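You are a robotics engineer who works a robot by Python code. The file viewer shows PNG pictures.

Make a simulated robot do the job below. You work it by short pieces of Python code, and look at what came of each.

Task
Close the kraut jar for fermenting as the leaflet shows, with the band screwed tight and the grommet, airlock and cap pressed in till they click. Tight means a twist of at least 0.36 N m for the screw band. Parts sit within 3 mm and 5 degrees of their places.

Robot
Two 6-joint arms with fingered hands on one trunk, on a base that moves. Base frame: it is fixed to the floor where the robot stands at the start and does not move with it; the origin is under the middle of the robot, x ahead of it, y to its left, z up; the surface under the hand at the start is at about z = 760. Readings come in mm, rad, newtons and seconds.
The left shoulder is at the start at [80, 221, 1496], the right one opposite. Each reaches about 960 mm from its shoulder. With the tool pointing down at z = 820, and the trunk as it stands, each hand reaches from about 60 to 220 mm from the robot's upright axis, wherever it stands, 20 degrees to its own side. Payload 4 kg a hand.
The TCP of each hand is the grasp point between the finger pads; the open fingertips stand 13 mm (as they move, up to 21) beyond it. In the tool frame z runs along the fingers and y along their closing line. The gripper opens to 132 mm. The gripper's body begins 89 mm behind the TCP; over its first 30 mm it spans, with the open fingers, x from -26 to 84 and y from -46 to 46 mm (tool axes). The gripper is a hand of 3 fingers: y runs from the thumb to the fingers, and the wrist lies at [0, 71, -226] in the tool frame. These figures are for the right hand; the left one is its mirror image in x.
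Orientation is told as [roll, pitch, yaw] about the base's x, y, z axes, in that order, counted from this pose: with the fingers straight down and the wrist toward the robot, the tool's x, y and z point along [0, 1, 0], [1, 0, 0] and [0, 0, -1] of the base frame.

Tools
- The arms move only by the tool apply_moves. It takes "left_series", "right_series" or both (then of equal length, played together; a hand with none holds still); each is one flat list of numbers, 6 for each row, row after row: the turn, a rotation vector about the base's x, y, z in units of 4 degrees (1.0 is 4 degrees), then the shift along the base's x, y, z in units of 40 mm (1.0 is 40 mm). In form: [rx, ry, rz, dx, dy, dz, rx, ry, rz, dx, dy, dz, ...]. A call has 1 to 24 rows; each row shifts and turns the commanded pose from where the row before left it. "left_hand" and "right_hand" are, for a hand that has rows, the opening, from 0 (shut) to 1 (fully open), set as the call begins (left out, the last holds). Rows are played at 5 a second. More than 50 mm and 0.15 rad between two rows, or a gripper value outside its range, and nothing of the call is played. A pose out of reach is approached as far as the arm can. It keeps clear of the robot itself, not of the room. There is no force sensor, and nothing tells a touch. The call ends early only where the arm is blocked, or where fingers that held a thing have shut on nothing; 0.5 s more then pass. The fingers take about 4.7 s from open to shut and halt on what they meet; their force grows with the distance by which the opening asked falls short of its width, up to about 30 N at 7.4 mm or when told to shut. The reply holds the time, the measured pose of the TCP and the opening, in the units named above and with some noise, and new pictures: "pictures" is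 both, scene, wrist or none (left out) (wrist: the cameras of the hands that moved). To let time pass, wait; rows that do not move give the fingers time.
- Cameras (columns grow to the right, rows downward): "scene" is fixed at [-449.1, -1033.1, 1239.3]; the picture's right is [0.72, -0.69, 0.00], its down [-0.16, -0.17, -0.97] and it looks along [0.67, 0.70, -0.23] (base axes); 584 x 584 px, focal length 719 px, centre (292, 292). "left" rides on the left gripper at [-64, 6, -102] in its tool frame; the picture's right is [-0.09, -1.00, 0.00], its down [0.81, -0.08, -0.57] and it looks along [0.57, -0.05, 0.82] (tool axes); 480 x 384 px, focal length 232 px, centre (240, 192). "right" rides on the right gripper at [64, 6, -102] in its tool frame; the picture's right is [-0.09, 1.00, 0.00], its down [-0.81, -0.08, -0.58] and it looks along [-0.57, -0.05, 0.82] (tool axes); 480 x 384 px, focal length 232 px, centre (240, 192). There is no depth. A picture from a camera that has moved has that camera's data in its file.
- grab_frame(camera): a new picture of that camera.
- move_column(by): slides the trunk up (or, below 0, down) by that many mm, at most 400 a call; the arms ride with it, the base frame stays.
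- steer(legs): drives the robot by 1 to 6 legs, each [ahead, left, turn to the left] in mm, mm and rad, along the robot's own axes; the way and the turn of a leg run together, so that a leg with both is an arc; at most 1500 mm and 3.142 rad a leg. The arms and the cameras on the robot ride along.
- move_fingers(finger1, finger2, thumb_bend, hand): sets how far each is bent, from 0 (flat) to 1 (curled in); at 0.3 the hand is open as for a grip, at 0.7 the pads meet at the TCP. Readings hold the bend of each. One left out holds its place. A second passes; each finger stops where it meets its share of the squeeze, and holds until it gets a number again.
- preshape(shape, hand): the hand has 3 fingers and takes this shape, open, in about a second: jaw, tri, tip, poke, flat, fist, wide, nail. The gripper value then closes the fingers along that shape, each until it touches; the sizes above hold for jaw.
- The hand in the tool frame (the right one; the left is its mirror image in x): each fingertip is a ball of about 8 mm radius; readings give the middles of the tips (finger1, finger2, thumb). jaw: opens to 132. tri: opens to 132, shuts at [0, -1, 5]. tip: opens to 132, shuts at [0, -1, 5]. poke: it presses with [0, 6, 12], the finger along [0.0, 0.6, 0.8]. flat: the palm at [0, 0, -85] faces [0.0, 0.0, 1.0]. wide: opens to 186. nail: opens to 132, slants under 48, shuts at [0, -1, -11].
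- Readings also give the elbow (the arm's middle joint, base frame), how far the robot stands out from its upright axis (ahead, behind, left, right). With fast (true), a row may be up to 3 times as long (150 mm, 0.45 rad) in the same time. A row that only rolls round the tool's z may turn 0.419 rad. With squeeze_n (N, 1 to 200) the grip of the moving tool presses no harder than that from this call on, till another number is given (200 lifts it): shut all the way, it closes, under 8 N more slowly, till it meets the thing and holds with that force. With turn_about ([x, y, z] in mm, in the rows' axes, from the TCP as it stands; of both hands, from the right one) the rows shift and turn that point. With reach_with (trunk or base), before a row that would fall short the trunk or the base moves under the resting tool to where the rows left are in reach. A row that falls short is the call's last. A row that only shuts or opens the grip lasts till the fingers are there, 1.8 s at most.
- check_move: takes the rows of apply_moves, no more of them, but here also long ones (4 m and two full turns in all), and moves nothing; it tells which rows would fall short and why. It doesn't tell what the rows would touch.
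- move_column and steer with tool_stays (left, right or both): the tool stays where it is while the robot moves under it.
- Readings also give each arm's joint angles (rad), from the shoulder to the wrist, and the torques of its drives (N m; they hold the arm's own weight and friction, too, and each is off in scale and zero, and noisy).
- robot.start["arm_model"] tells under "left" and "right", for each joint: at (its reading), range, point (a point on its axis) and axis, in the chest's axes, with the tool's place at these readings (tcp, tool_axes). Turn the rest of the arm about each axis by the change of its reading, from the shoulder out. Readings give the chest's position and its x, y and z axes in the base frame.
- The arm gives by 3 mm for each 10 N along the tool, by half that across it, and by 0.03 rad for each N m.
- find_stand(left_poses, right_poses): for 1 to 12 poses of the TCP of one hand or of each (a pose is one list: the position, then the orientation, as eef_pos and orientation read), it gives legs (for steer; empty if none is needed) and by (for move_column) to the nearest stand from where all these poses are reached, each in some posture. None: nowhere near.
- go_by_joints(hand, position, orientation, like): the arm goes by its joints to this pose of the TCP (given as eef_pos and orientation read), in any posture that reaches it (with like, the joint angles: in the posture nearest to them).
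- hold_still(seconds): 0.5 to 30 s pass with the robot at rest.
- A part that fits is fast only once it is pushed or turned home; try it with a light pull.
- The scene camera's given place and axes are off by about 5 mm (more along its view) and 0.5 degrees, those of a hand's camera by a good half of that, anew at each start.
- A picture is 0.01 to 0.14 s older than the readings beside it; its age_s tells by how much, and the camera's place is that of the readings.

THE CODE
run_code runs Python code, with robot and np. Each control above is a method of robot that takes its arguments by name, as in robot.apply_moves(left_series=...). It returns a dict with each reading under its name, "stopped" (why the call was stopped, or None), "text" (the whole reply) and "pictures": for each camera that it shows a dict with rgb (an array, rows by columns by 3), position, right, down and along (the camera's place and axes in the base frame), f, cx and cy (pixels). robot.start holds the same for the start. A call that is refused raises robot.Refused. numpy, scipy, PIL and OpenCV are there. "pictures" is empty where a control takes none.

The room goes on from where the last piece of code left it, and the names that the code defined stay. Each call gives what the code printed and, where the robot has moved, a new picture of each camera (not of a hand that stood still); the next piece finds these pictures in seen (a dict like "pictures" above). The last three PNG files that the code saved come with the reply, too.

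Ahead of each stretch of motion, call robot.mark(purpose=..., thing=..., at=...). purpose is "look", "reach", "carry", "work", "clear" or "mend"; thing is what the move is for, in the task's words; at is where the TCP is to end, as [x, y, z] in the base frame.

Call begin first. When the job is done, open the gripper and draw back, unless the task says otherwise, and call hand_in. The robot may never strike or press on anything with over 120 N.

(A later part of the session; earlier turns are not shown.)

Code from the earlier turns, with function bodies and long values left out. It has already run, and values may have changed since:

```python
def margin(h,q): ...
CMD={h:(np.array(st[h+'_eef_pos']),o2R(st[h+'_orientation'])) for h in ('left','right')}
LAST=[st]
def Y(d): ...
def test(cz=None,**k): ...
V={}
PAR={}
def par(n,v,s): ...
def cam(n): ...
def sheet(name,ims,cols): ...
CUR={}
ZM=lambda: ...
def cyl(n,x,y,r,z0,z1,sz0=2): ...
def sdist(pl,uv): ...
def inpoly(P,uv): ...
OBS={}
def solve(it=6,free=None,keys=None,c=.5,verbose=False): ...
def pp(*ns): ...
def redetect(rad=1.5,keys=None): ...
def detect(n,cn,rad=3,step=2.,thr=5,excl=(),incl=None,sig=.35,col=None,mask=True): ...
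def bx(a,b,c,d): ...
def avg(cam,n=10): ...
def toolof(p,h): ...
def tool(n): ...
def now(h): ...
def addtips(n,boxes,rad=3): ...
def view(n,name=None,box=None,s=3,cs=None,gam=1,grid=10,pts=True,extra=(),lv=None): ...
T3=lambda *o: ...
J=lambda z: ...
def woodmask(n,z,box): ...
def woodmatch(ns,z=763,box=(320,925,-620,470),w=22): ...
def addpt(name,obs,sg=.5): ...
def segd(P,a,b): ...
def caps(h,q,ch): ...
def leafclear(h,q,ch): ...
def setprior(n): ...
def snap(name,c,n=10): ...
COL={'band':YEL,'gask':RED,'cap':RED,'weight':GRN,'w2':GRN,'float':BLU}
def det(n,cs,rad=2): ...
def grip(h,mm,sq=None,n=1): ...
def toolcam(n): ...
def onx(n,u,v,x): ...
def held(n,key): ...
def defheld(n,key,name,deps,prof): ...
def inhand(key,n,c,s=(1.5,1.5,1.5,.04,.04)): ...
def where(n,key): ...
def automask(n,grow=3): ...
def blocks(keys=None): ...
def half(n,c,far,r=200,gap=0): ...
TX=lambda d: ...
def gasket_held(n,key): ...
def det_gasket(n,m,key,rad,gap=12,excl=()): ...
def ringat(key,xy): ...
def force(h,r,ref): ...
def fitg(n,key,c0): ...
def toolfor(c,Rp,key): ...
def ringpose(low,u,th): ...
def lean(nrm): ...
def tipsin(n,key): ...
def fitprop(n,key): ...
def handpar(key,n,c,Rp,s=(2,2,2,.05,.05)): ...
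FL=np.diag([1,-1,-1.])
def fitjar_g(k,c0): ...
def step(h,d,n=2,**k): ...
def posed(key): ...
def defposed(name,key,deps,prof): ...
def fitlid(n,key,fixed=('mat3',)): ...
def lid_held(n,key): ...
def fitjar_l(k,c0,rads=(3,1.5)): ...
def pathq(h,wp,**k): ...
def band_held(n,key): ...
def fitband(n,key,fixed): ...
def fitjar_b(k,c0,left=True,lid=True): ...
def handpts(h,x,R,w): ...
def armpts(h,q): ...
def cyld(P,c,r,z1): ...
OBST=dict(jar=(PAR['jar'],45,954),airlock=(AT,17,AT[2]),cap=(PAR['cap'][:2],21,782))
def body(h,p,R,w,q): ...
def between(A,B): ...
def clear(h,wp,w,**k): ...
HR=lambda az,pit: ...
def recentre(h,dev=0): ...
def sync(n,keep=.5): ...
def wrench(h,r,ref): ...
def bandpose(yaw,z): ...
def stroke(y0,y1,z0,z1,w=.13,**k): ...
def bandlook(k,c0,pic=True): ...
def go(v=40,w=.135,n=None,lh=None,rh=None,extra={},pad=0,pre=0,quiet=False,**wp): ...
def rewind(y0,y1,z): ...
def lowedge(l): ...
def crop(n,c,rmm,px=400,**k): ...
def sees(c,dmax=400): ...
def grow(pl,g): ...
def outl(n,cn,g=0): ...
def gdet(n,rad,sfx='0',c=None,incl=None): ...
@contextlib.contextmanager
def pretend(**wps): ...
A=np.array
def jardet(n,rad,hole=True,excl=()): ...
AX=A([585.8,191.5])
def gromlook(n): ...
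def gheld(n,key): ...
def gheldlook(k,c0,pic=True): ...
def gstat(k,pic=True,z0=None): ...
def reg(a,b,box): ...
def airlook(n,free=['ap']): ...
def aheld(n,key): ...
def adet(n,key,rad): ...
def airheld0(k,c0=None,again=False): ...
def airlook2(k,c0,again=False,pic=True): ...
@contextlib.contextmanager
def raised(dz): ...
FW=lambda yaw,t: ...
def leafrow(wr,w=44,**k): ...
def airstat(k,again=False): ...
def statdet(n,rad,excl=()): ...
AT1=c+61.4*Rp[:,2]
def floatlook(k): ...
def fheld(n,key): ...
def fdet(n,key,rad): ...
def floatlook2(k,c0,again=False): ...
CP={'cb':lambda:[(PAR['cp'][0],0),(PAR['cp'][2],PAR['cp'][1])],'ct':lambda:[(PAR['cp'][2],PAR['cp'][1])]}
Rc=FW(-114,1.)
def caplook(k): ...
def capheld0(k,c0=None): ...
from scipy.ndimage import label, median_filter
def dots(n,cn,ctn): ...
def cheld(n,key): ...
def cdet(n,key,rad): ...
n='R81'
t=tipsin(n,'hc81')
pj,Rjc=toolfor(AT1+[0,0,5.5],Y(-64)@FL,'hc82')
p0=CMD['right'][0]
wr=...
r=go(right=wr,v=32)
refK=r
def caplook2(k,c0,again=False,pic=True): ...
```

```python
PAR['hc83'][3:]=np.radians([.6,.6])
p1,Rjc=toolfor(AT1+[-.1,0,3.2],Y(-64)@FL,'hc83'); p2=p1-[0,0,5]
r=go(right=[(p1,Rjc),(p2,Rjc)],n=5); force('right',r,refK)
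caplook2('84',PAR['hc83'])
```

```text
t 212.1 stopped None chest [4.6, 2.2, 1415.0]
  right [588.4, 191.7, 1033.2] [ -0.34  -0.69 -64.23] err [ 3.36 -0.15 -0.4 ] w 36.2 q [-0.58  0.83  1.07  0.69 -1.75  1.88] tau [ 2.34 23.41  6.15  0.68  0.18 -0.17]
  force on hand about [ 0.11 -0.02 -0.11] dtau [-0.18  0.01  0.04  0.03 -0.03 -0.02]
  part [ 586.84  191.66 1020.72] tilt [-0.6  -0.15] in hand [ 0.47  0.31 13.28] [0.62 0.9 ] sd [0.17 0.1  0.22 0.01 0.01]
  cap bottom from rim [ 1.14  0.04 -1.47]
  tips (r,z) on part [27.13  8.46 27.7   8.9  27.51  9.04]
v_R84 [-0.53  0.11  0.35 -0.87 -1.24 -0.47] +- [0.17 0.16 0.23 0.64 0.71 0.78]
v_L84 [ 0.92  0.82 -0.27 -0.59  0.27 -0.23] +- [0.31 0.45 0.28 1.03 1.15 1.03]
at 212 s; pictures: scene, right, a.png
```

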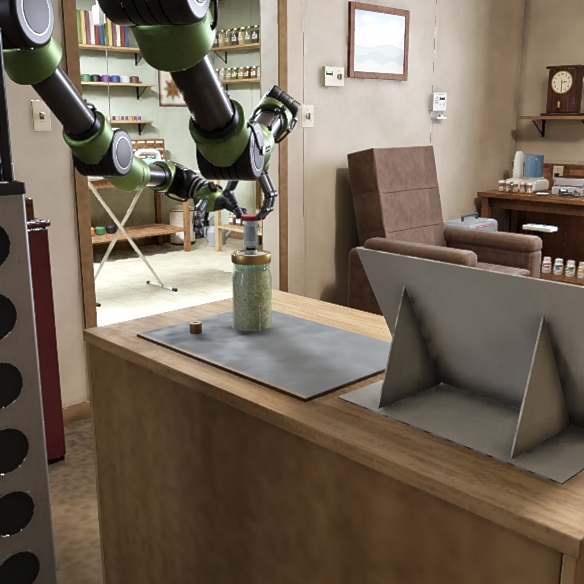

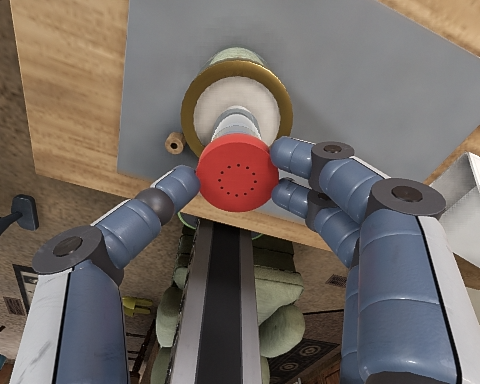

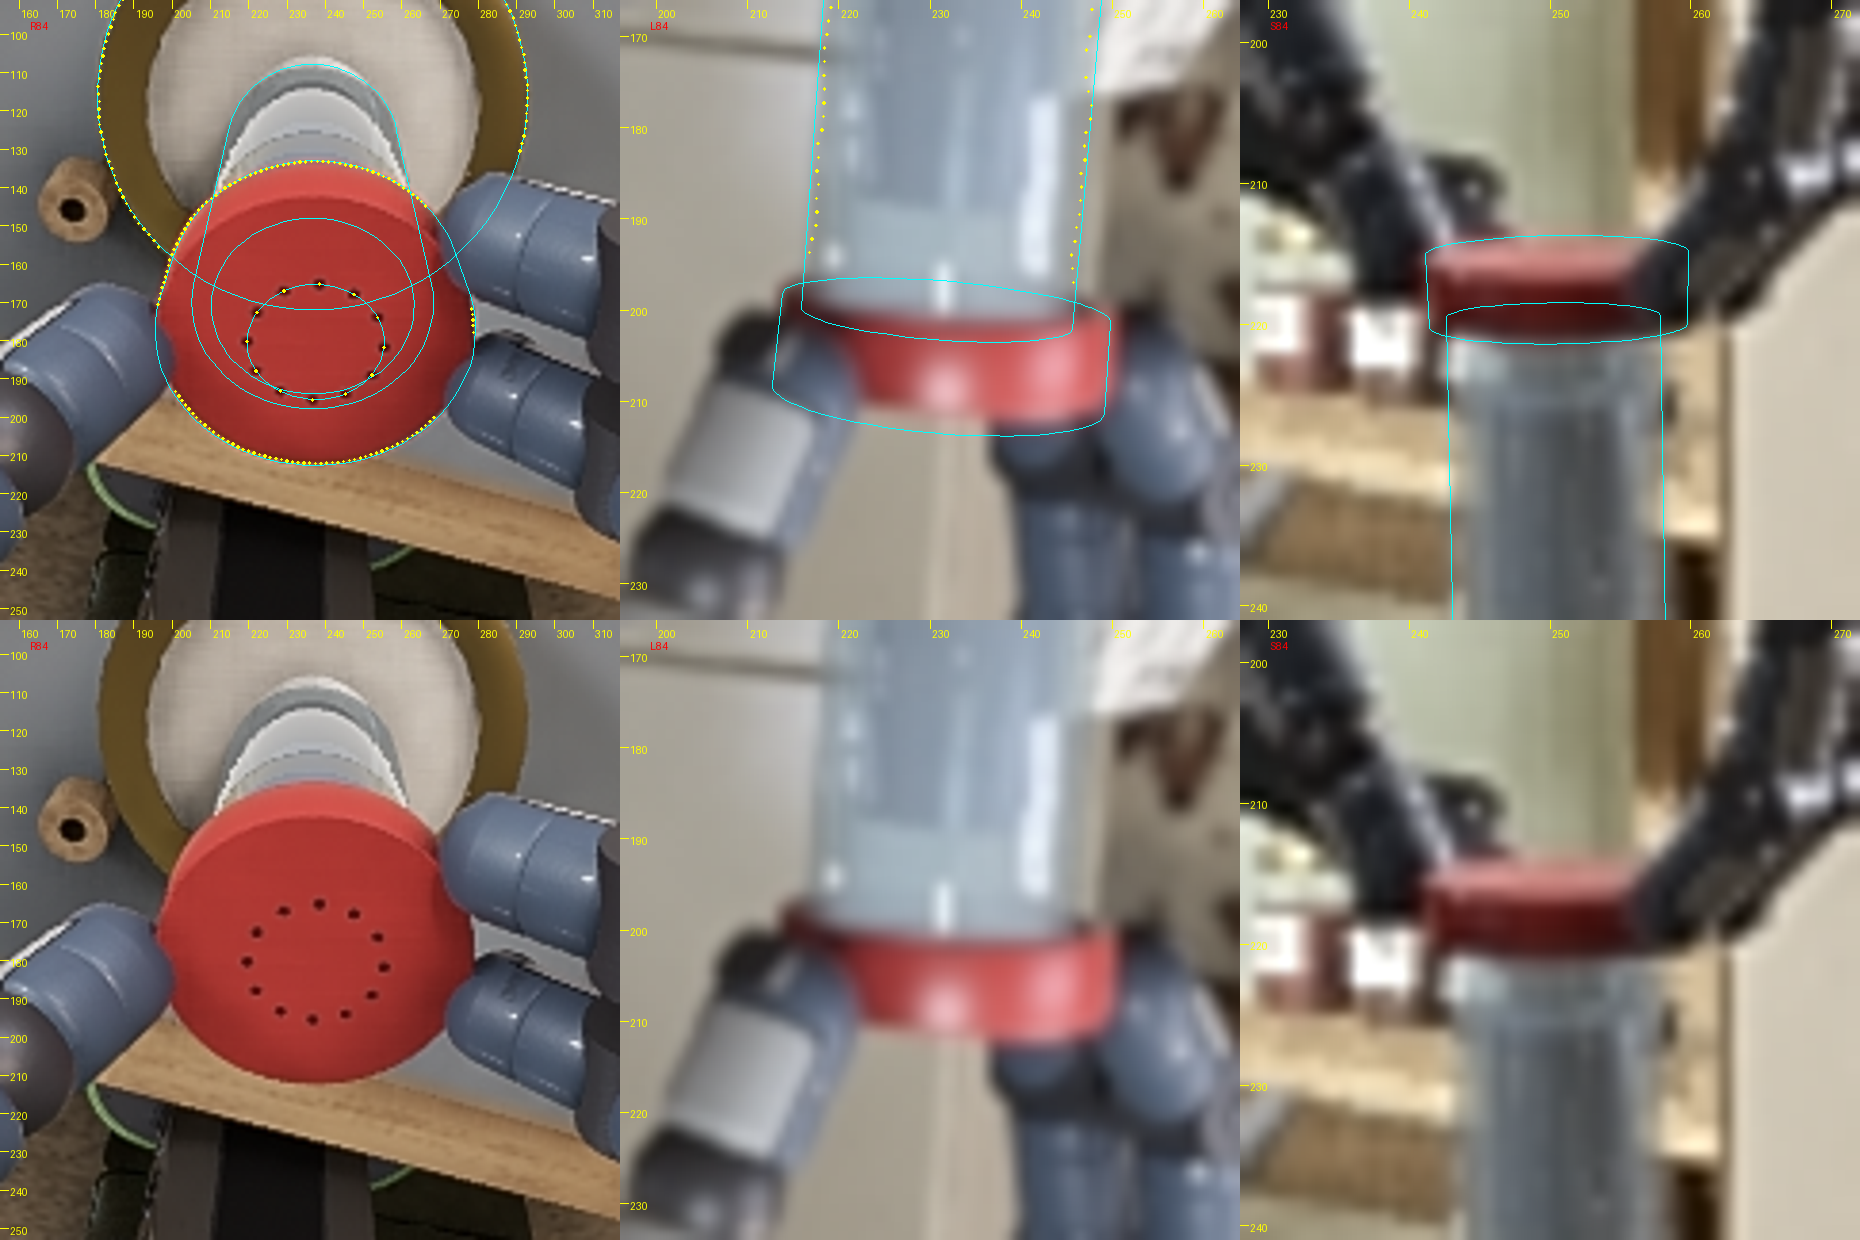

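```python
r=step('right',[-1.0,0,-5],n=3); force('right',r,refK)
caplook2('85',PAR['hc84'])
print('left cam cap top',reg('L84','L85',(222,204,246,215)))
```

```text
t 212.8 stopped None chest [4.5, 2.1, 1415.0]
  right [586.1, 191.9, 1030.0] [ -0.34  -0.69 -64.23] err [2.06 0.05 1.4 ] w 36.2 q [-0.58  0.82  1.07  0.69 -1.74  1.87] tau [ 2.57 22.42  5.92  0.65  0.18 -0.16]
  force on hand about [ 0.15 -0.13  0.77] dtau [ 0.05 -0.98 -0.19  0.   -0.03 -0.01]
  part [ 586.36  192.2  1017.31] tilt [-0.77 -0.29] in hand [ 0.47  0.41 12.69] [0.7  1.09] sd [0.17 0.1  0.22 0.01 0.01]
  cap bottom from rim [ 0.67  0.58 -4.88]
  tips (r,z) on part [27.04  7.86 27.59  8.38 27.61  8.41]
v_R85 [-0.91 -0.04  0.98  0.13 -0.39 -0.69] +- [0.16 0.15 0.22 0.63 0.7  0.78]
v_L85 [ 0.84  0.83 -0.26 -0.63  0.33 -0.36] +- [0.31 0.45 0.28 1.03 1.16 1.03]
left cam cap top [-0.21 -3.13]
at 213 s; pictures: scene, right, a.png
```

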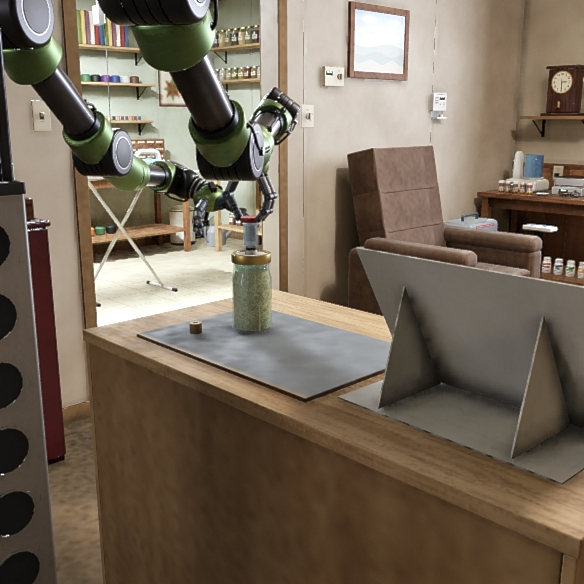

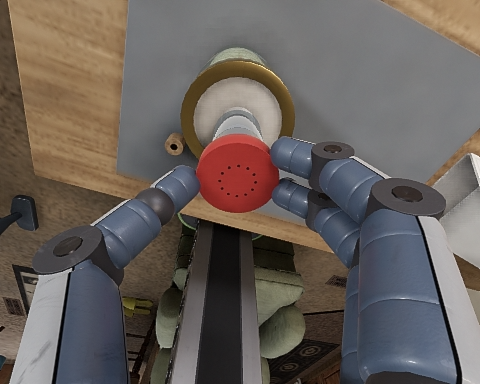

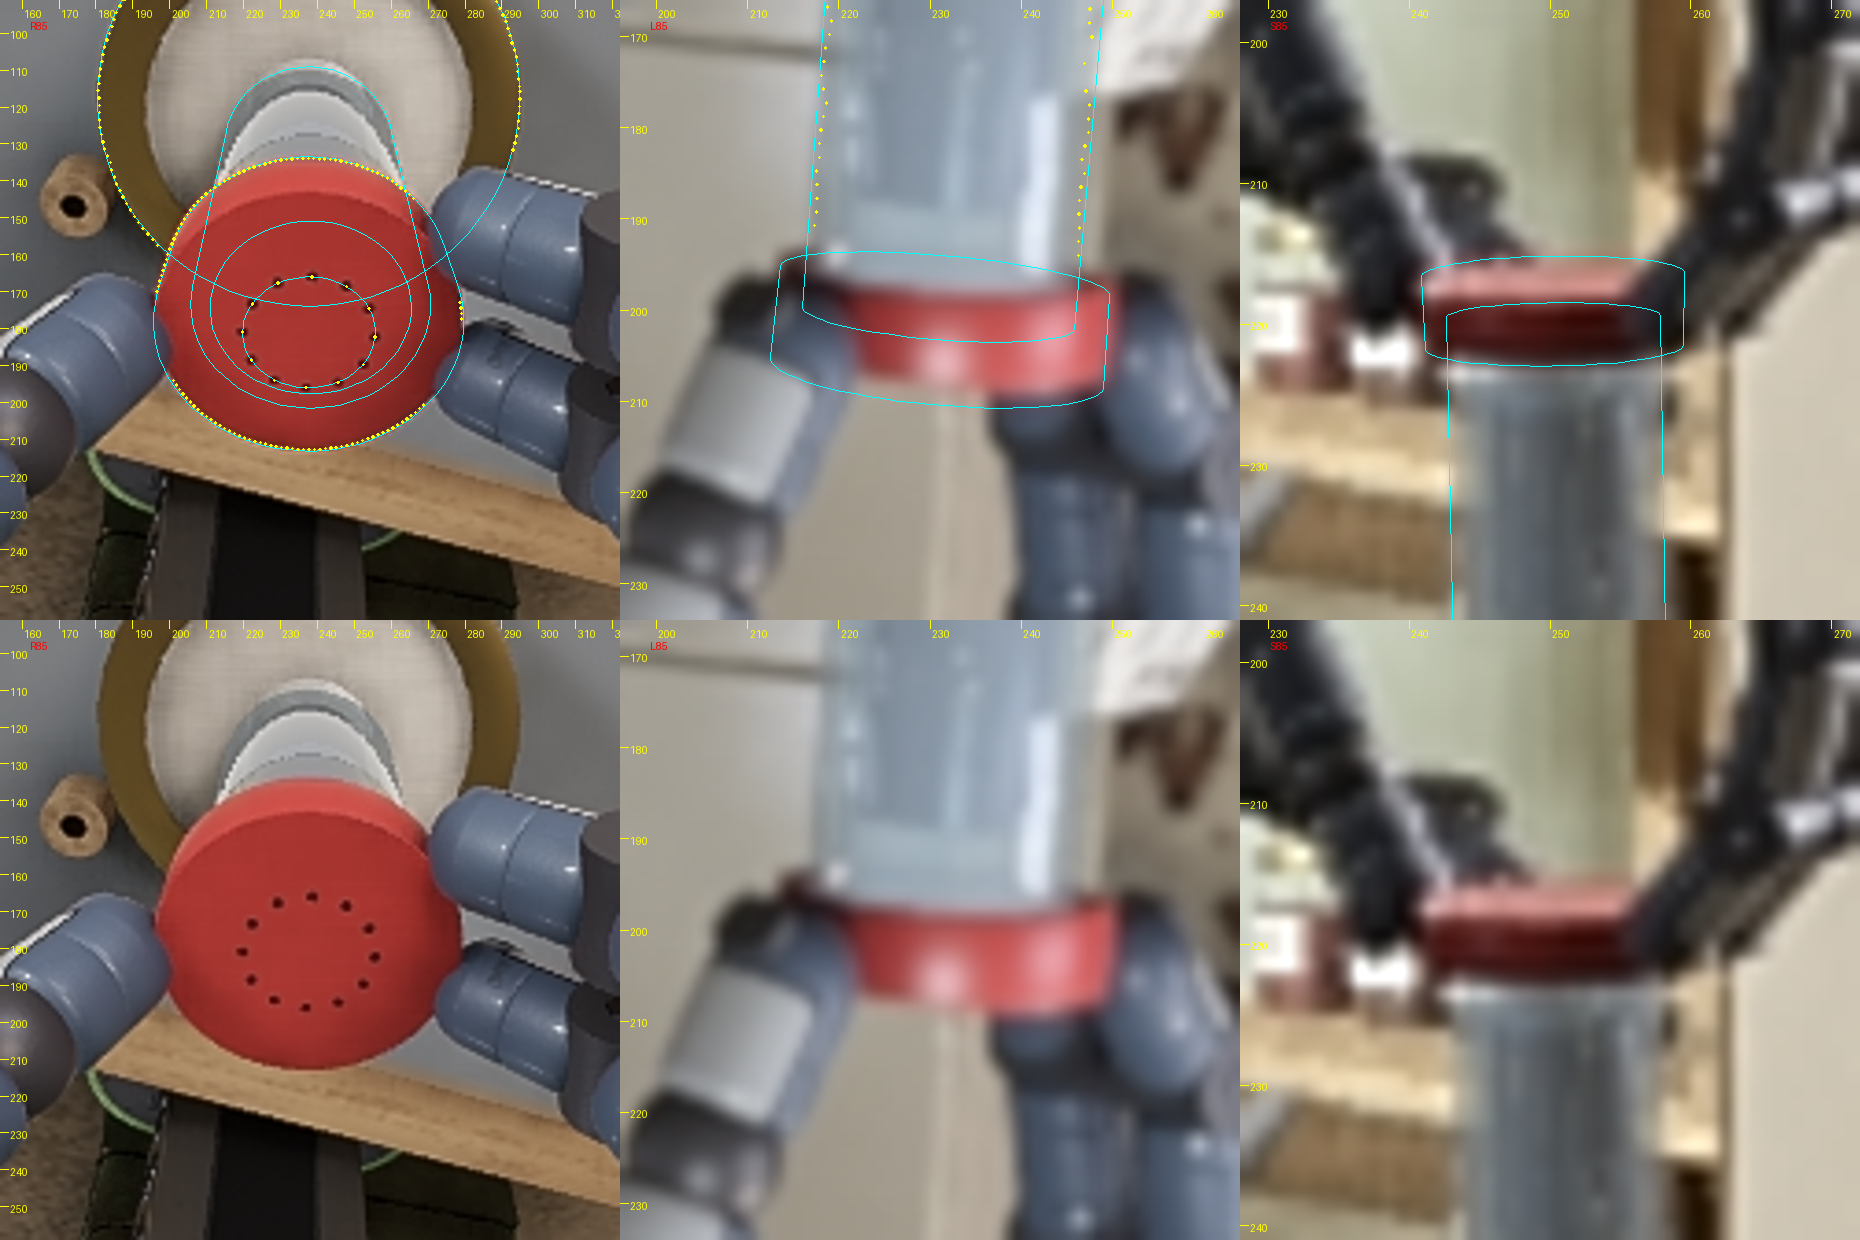

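```python
pk=CMD['right'][0].copy()
robot.mark(purpose='work',thing='red cap',at=(pk-[0,0,1]).tolist())
r=step('right',[-.3,-.9,-8.5],n=4,pre=1,extra=dict(squeeze_n=14)); force('right',r,refK)
caplook2('86',PAR['hc85'])
def capreg(l): 
    b=reg('L85',l,(192,100,284,135)); c=reg('L85',l,(223,193,246,212)); print(l,'band',b,'cap',c,'cap on jar (px)',c-b)
capreg('L86'); print('scene band',reg('S85','S86',(228,256,275,268)),'base',reg('S85','S86',(229,310,276,336)))
```

```text
t 214.1 stopped None chest [2.9, 1.3, 1414.5]
  right [585.3, 191.6, 1027.4] [ -0.52  -0.63 -64.11] err [1.56 0.65 7.3 ] w 35.5 q [-0.58  0.82  1.05  0.69 -1.73  1.87] tau [ 2.91 17.28  2.72  0.18 -0.16 -0.07]
  force on hand about [1.01 0.18 9.12] dtau [ 0.39 -6.12 -3.39 -0.47 -0.37  0.08]
  part [ 586.05  191.64 1016.07] tilt [-0.3 -0.7] in hand [ 0.46  0.84 10.86] [1.05 1.03] sd [0.18 0.09 0.22 0.01 0.01]
  cap bottom from rim [ 0.35  0.02 -6.12]
  tips (r,z) on part [26.32  6.19 25.46  6.64 26.26  6.44]
v_R86 [-1.29  0.1   0.57 -1.85 -2.01  1.47] +- [0.15 0.15 0.22 0.63 0.67 0.77]
v_L86 [ 0.86  0.89 -0.18 -0.43 -0.08 -0.52] +- [0.31 0.45 0.28 1.02 1.15 1.03]
L86 band [ 0.58 -0.25] cap [ 0.72 -1.34] cap on jar (px) [ 0.14 -1.09]
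scene band [ 0. -0.] base [-0.01  0.01]
at 214 s; pictures: scene, right, a.png
```

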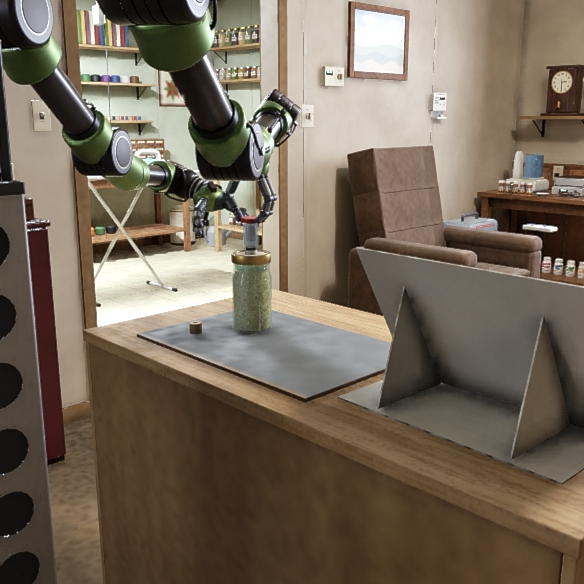

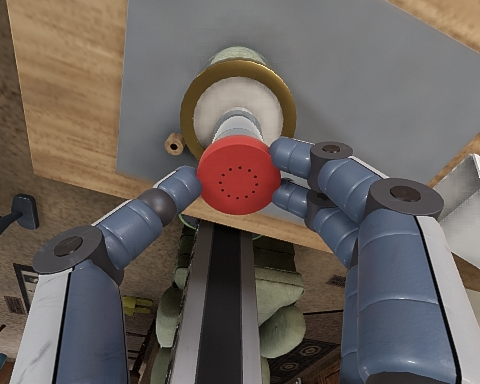

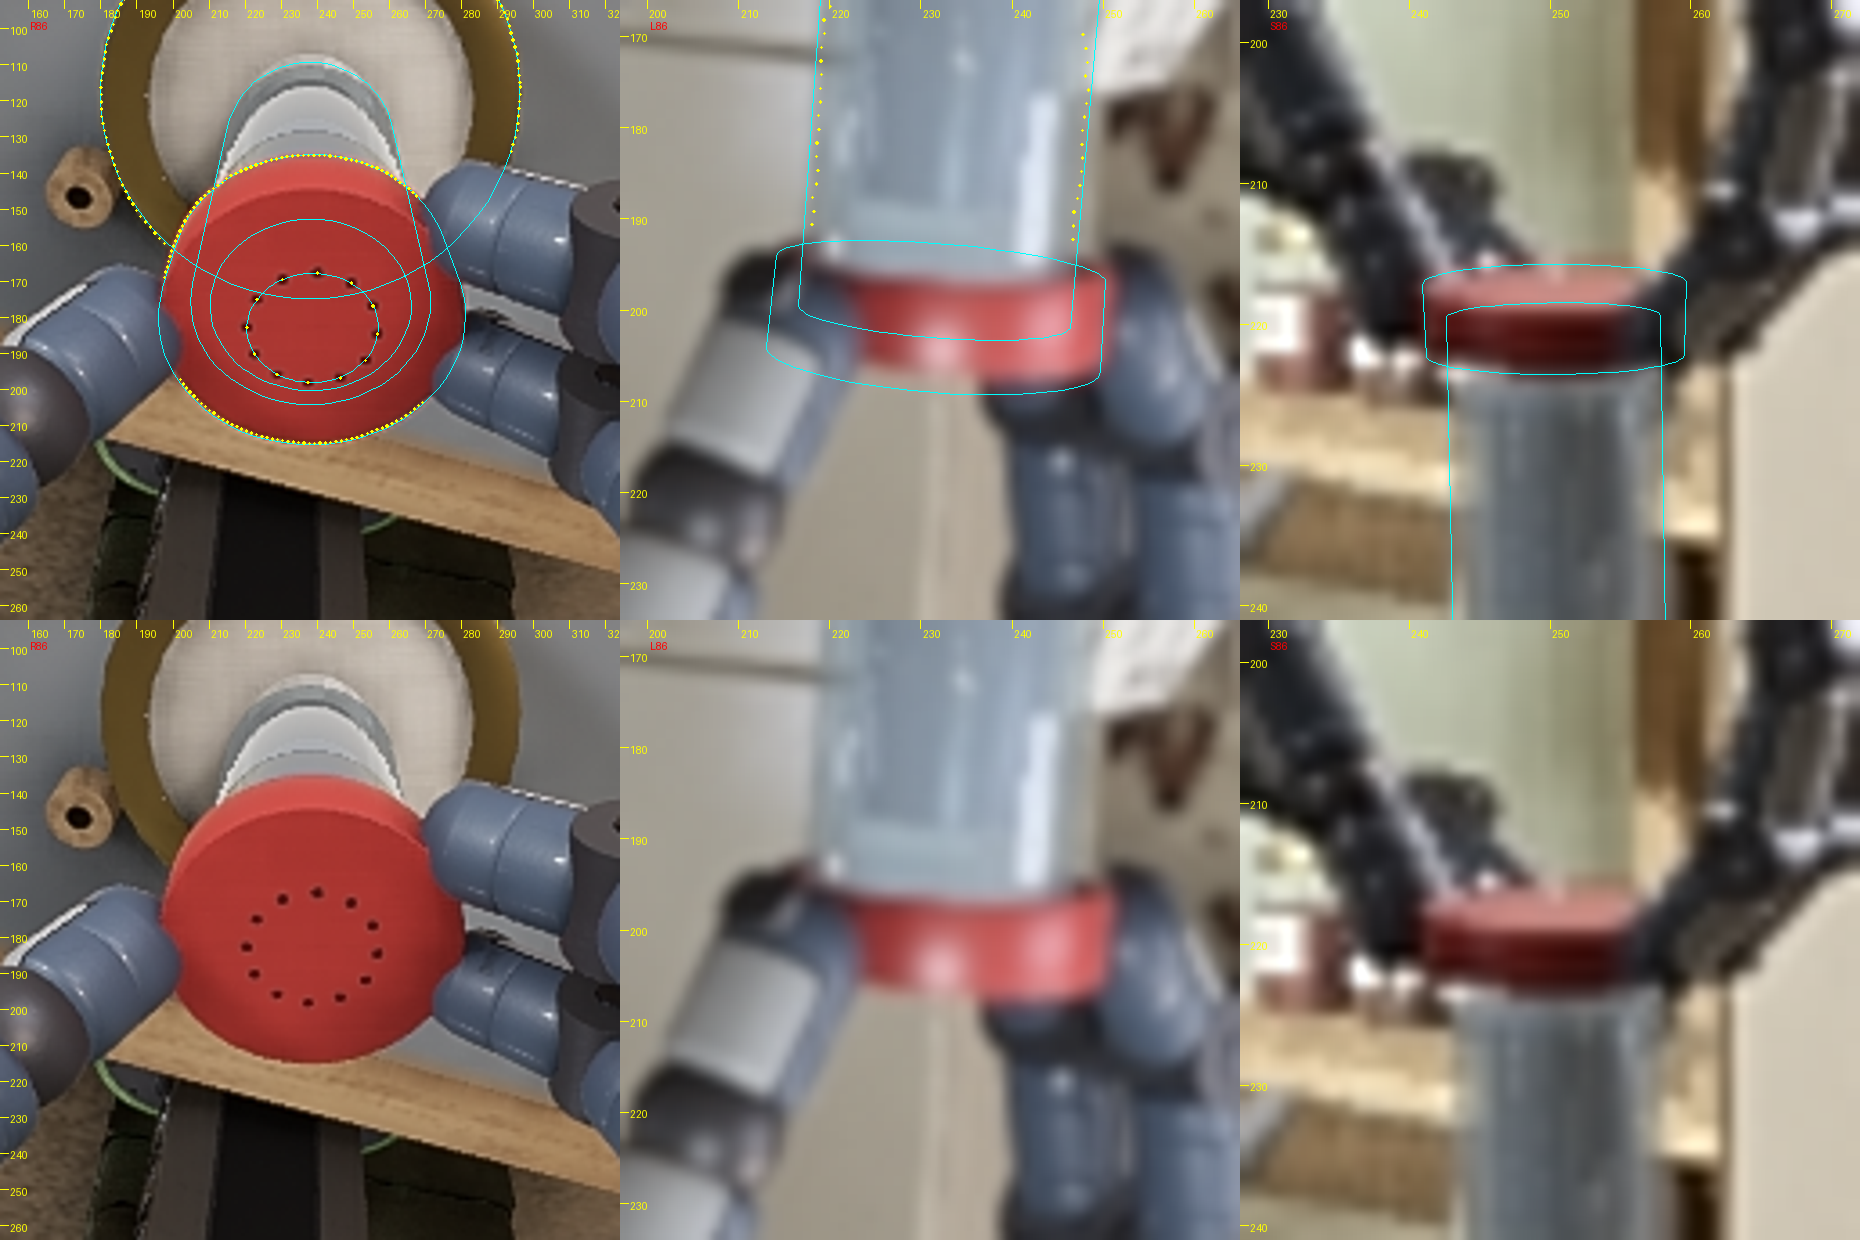

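```python
r=step('right',[0,-.3,-4.5],n=2,extra=dict(squeeze_n=17)); force('right',r,refK)
caplook2('87',PAR['hc86'],pic=False); capreg('L87'); zt=tool('R87')[0][2]; print(zt)
r=go(right=[(np.r_[pk[:2]+[-.2,-.2],zt+4.0],Rjc)],n=4,extra=dict(squeeze_n=8)); force('right',r,refK)
caplook2('88',PAR['hc86'],pic=False); capreg('L88')
sheet('a.png',[view(l,box=(200,130,262,222),s=7,cs=[]) for l in('L85','L86','L87','L88')],4)
```

```text
t 214.8 stopped None chest [2.8, 2.6, 1414.8]
  right [586.6, 192.2, 1025.4] [ -0.23  -0.4  -64.17] err [2.86 1.55 9.8 ] w 37.0 q [-0.58  0.82  1.05  0.69 -1.72  1.86] tau [ 1.45 13.14  0.22 -0.05 -0.04 -0.13]
  force on hand about [ 0.91 -1.49 16.65] dtau [ -1.07 -10.26  -5.89  -0.7   -0.25   0.02]
  part [ 586.12  191.67 1016.15] tilt [-0.53 -0.5 ] in hand [0.54 0.64 9.32] [0.76 1.01] sd [0.17 0.09 0.21 0.01 0.01]
  cap bottom from rim [ 0.42  0.06 -6.04]
  tips (r,z) on part [26.    4.52 26.33  5.   26.82  5.03]
v_R87 [-1.16 -0.85  0.06 -0.34 -1.52  2.07] +- [0.16 0.15 0.22 0.64 0.7  0.81]
v_L87 [-0.53  0.72 -0.3   0.48  0.15 -0.52] +- [0.31 0.44 0.28 1.02 1.15 1.03]
L87 band [ 0.81 -0.73] cap [ 0.9  -1.56] cap on jar (px) [ 0.09 -0.83]
1025.4615331271982
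t 216.1 stopped None chest [5.2, 3.0, 1414.0]
  right [586.1, 192.1, 1029.3] [ -0.86  -0.4  -64.17] err [ 2.26  0.45 -0.16] w 35.5 q [-0.58  0.83  1.06  0.7  -1.74  1.88] tau [ 2.09 25.08  7.74  0.87  0.11 -0.03]
  force on hand about [ 0.59  0.78 -4.5 ] dtau [-0.43  1.68  1.63  0.22 -0.1   0.12]
  part [ 586.17  191.66 1015.87] tilt [-0.65 -0.32] in hand [ 0.62  0.57 12.75] [0.54 1.55] sd [0.17 0.1  0.22 0.01 0.01]
  cap bottom from rim [ 0.47  0.05 -6.32]
  tips (r,z) on part [25.94  7.77 26.21  8.43 26.76  8.57]
v_R88 [-0.82 -0.57  1.73 -0.85 -1.81 -0.28] +- [0.16 0.16 0.22 0.65 0.73 0.8 ]
v_L88 [0.22 1.32 0.69 0.42 1.11 0.17] +- [0.31 0.45 0.28 1.03 1.15 1.03]
L88 band [-0.19  0.02] cap [-0.15 -1.28] cap on jar (px) [ 0.03 -1.3 ]
at 216 s; pictures: scene, a.png
```

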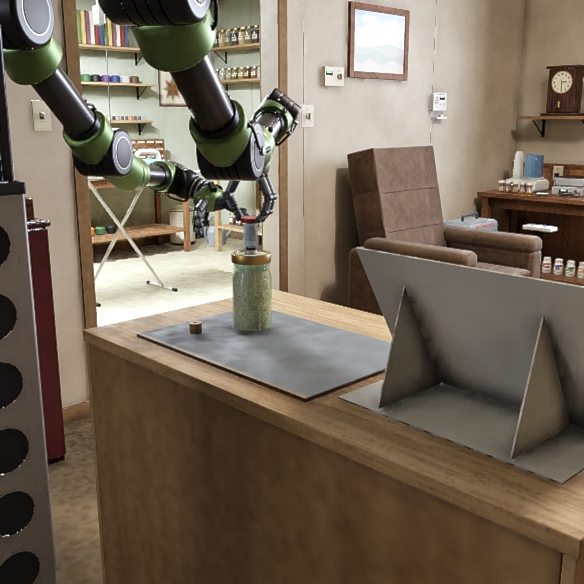

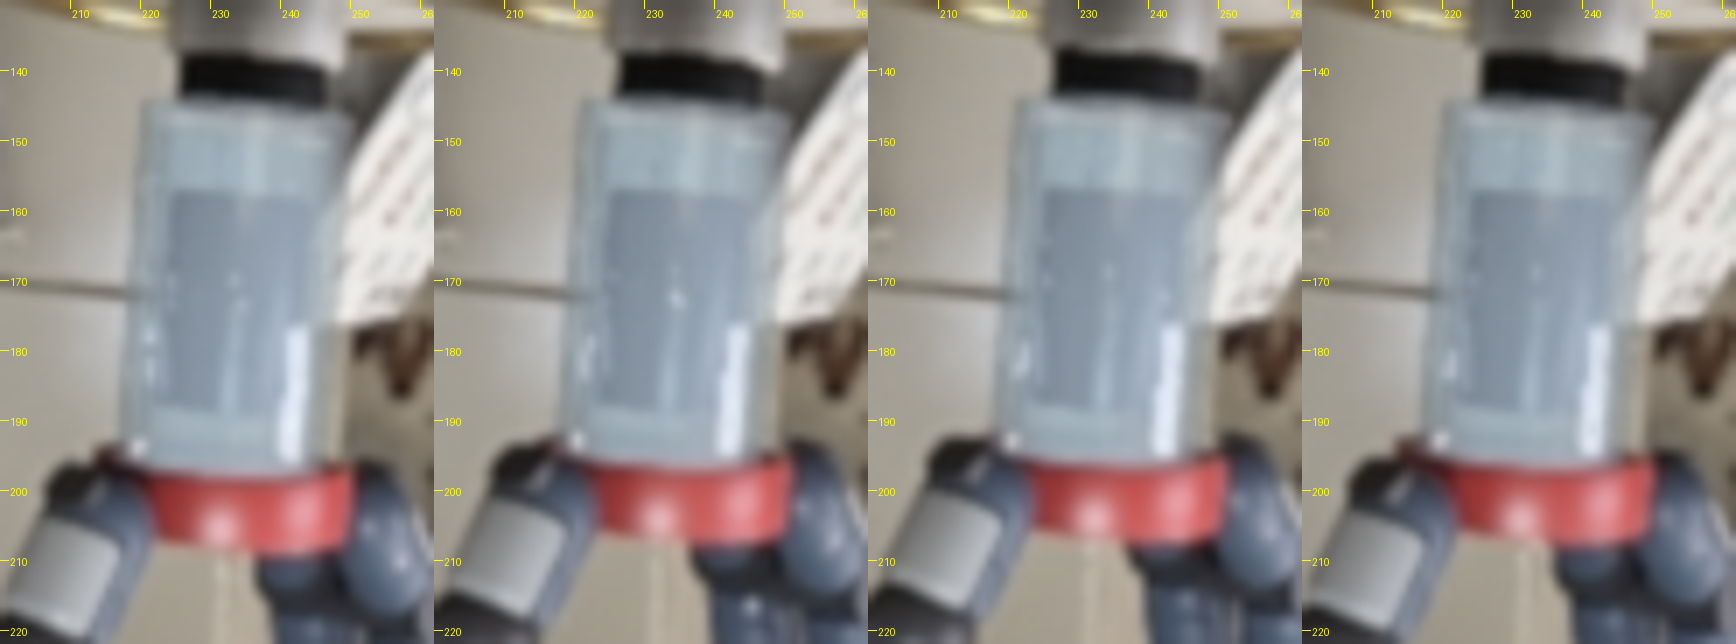

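```python
p0=CMD['right'][0]; OBST['boss']=(AX,21,1028); OBST.pop('cap')
wr=[(p0+[0,-1,24],Rjc),(p0+[-14,-30,42],Y(-68)),(A([530,60,1075.]),Y(-88))]
test(cz=LAST[0]['chest position'][2],right=wr,v=30); clear('right',wr,66,v=30)
assert min(margin('right',q) for q in pathq('right',wr,v=30))>.08
robot.mark(purpose='clear',thing='red cap',at=wr[-1][0].tolist())
r=go(right=wr,v=30,rh=70,pre=1,extra=dict(squeeze_n=200))
airstat('89')
for rad in(3,1.5):
    statdet('L89',rad,[outl('L89','cbR88',2)]); solve(3,free=['v_L89'])
capreg('L89'); print('jar since the band: band',reg('S50','S89',(228,256,275,268)),'base',reg('S50','S89',(229,310,276,336)),'holder',reg('S0','S89',(186,325,205,337)),'leaflet',reg('S0','S89',(420,330,560,460)))
sheet('a.png',[view('L89',box=(175,50,300,220),s=5.5,cs=[]).rotate(180),view('L89',box=(175,50,300,220),s=5.5,cs=['bd','bob','gf60','ab1','fb1','cbR88'],pts=False).rotate(180),view('S89',box=(205,205,297,340),s=6.9,cs=[])],3)
```

```text
right 7 rows; margins 0.24 0.20 0.15 0.13 0.12 0.11 0.10 end q [-0.43  0.51  1.78  0.68 -1.9   2.33] elbow [ 277.82 -127.8  1107.02]
   jar [84, 103, 113, 114, 118, 125, 130]
   airlock [251, 269, 279, 284, 292, 300, 305]
   boss [14, 25, 32, 40, 57, 76, 87]
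   mat [260, 279, 289, 290, 291, 284, 279]
   other [105, 120, 150, 169, 182, 196, 204]
   leaf [174, 169, 150, 138, 133, 133, 135]
t 219.3 stopped None chest [4.0, 1.6, 1414.2]
  right [530.6, 62.2, 1074.8] [  0.11   0.11 -88.01] err [ 0.6  2.2 -0.2] w 69.5 q [-0.44  0.5   1.79  0.67 -1.89  2.32] tau [ 2.69 18.45  5.76  0.63  0.24 -0.03]
L89 band [ 0.1  -0.08] cap [ 0.13 -1.32] cap on jar (px) [ 0.03 -1.24]
jar since the band: band [-0.01 -0.04] base [ 0.04 -0.01] holder [ 0.03 -0.09] leaflet [0.02 0.08]
at 219 s; pictures: scene, right
```

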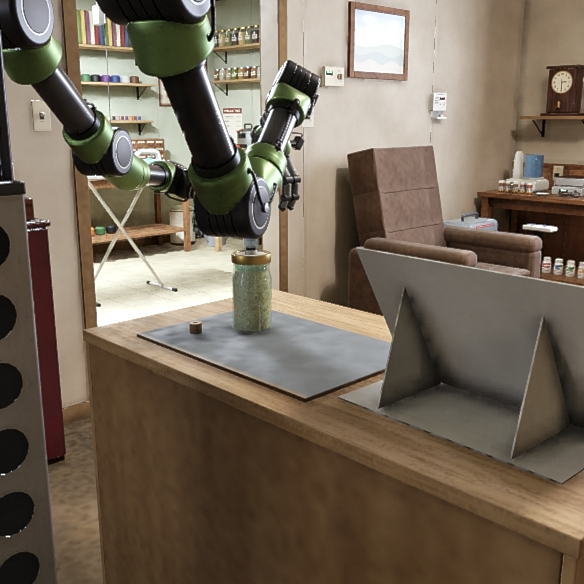

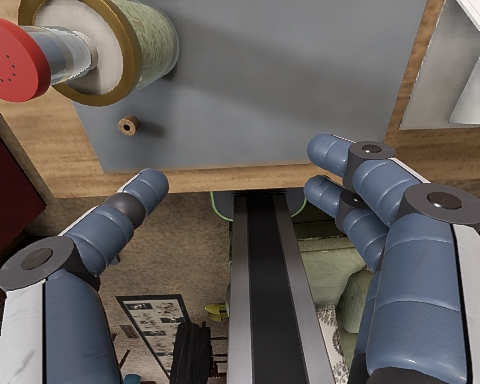

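```python
sheet('c.png',[view('L89',box=(175,50,300,220),s=5.5,cs=[]).rotate(180),view('L89',box=(175,50,300,220),s=5.5,cs=['bd','bob','gf60','ab1','fb1','cbR88'],pts=False).rotate(180)],2)
print(LAST[0]['text'][:600])
```

```text
time_s: 219.3
left_eef_pos: [628.9, 332.6, 987.0]
left_orientation: [1.083, 0.003, 2.844]
left_width: 124.5
left_shape: jaw
left_bend: [0.32, 0.32, 0.32]
left_fingertips: [[-11.7, 70.2, 5.1], [12.6, 70.8, 4.4], [0.3, -71.9, 3.7]]
left_joint angles: [0.538, 0.775, 0.0, 0.679, 1.199, -1.599, 2.672]
left_joint torques: [1.47, 29.48, -0.07, 5.35, 0.91, -0.39, 0.25]
left_elbow: [328.1, 369.6, 1174.1]
right_eef_pos: [530.6, 62.2, 1074.8]
right_orientation: [0.002, 0.002, -1.536]
right_width: 69.5
right_shape: jaw
right_bend: [0.49, 0.49, 0.48]
right_fingertips: [[12.2, 43.6, 5.1], [-11.3, 42.9, 4.7]
at 219 s; pictures: c.png
```

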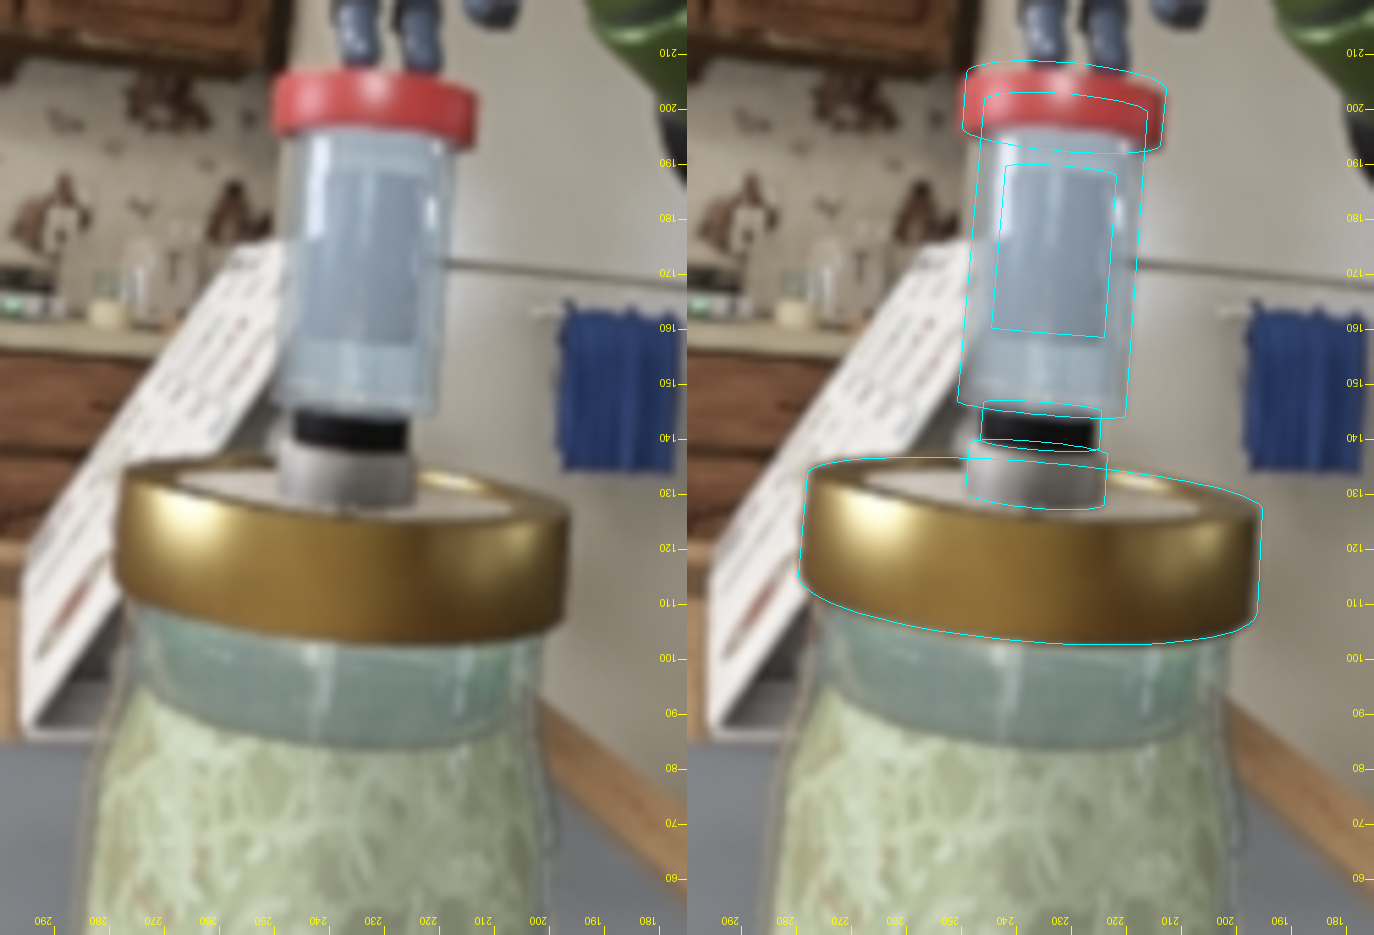

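Request:
hand_in()

```text
Handed in.
```

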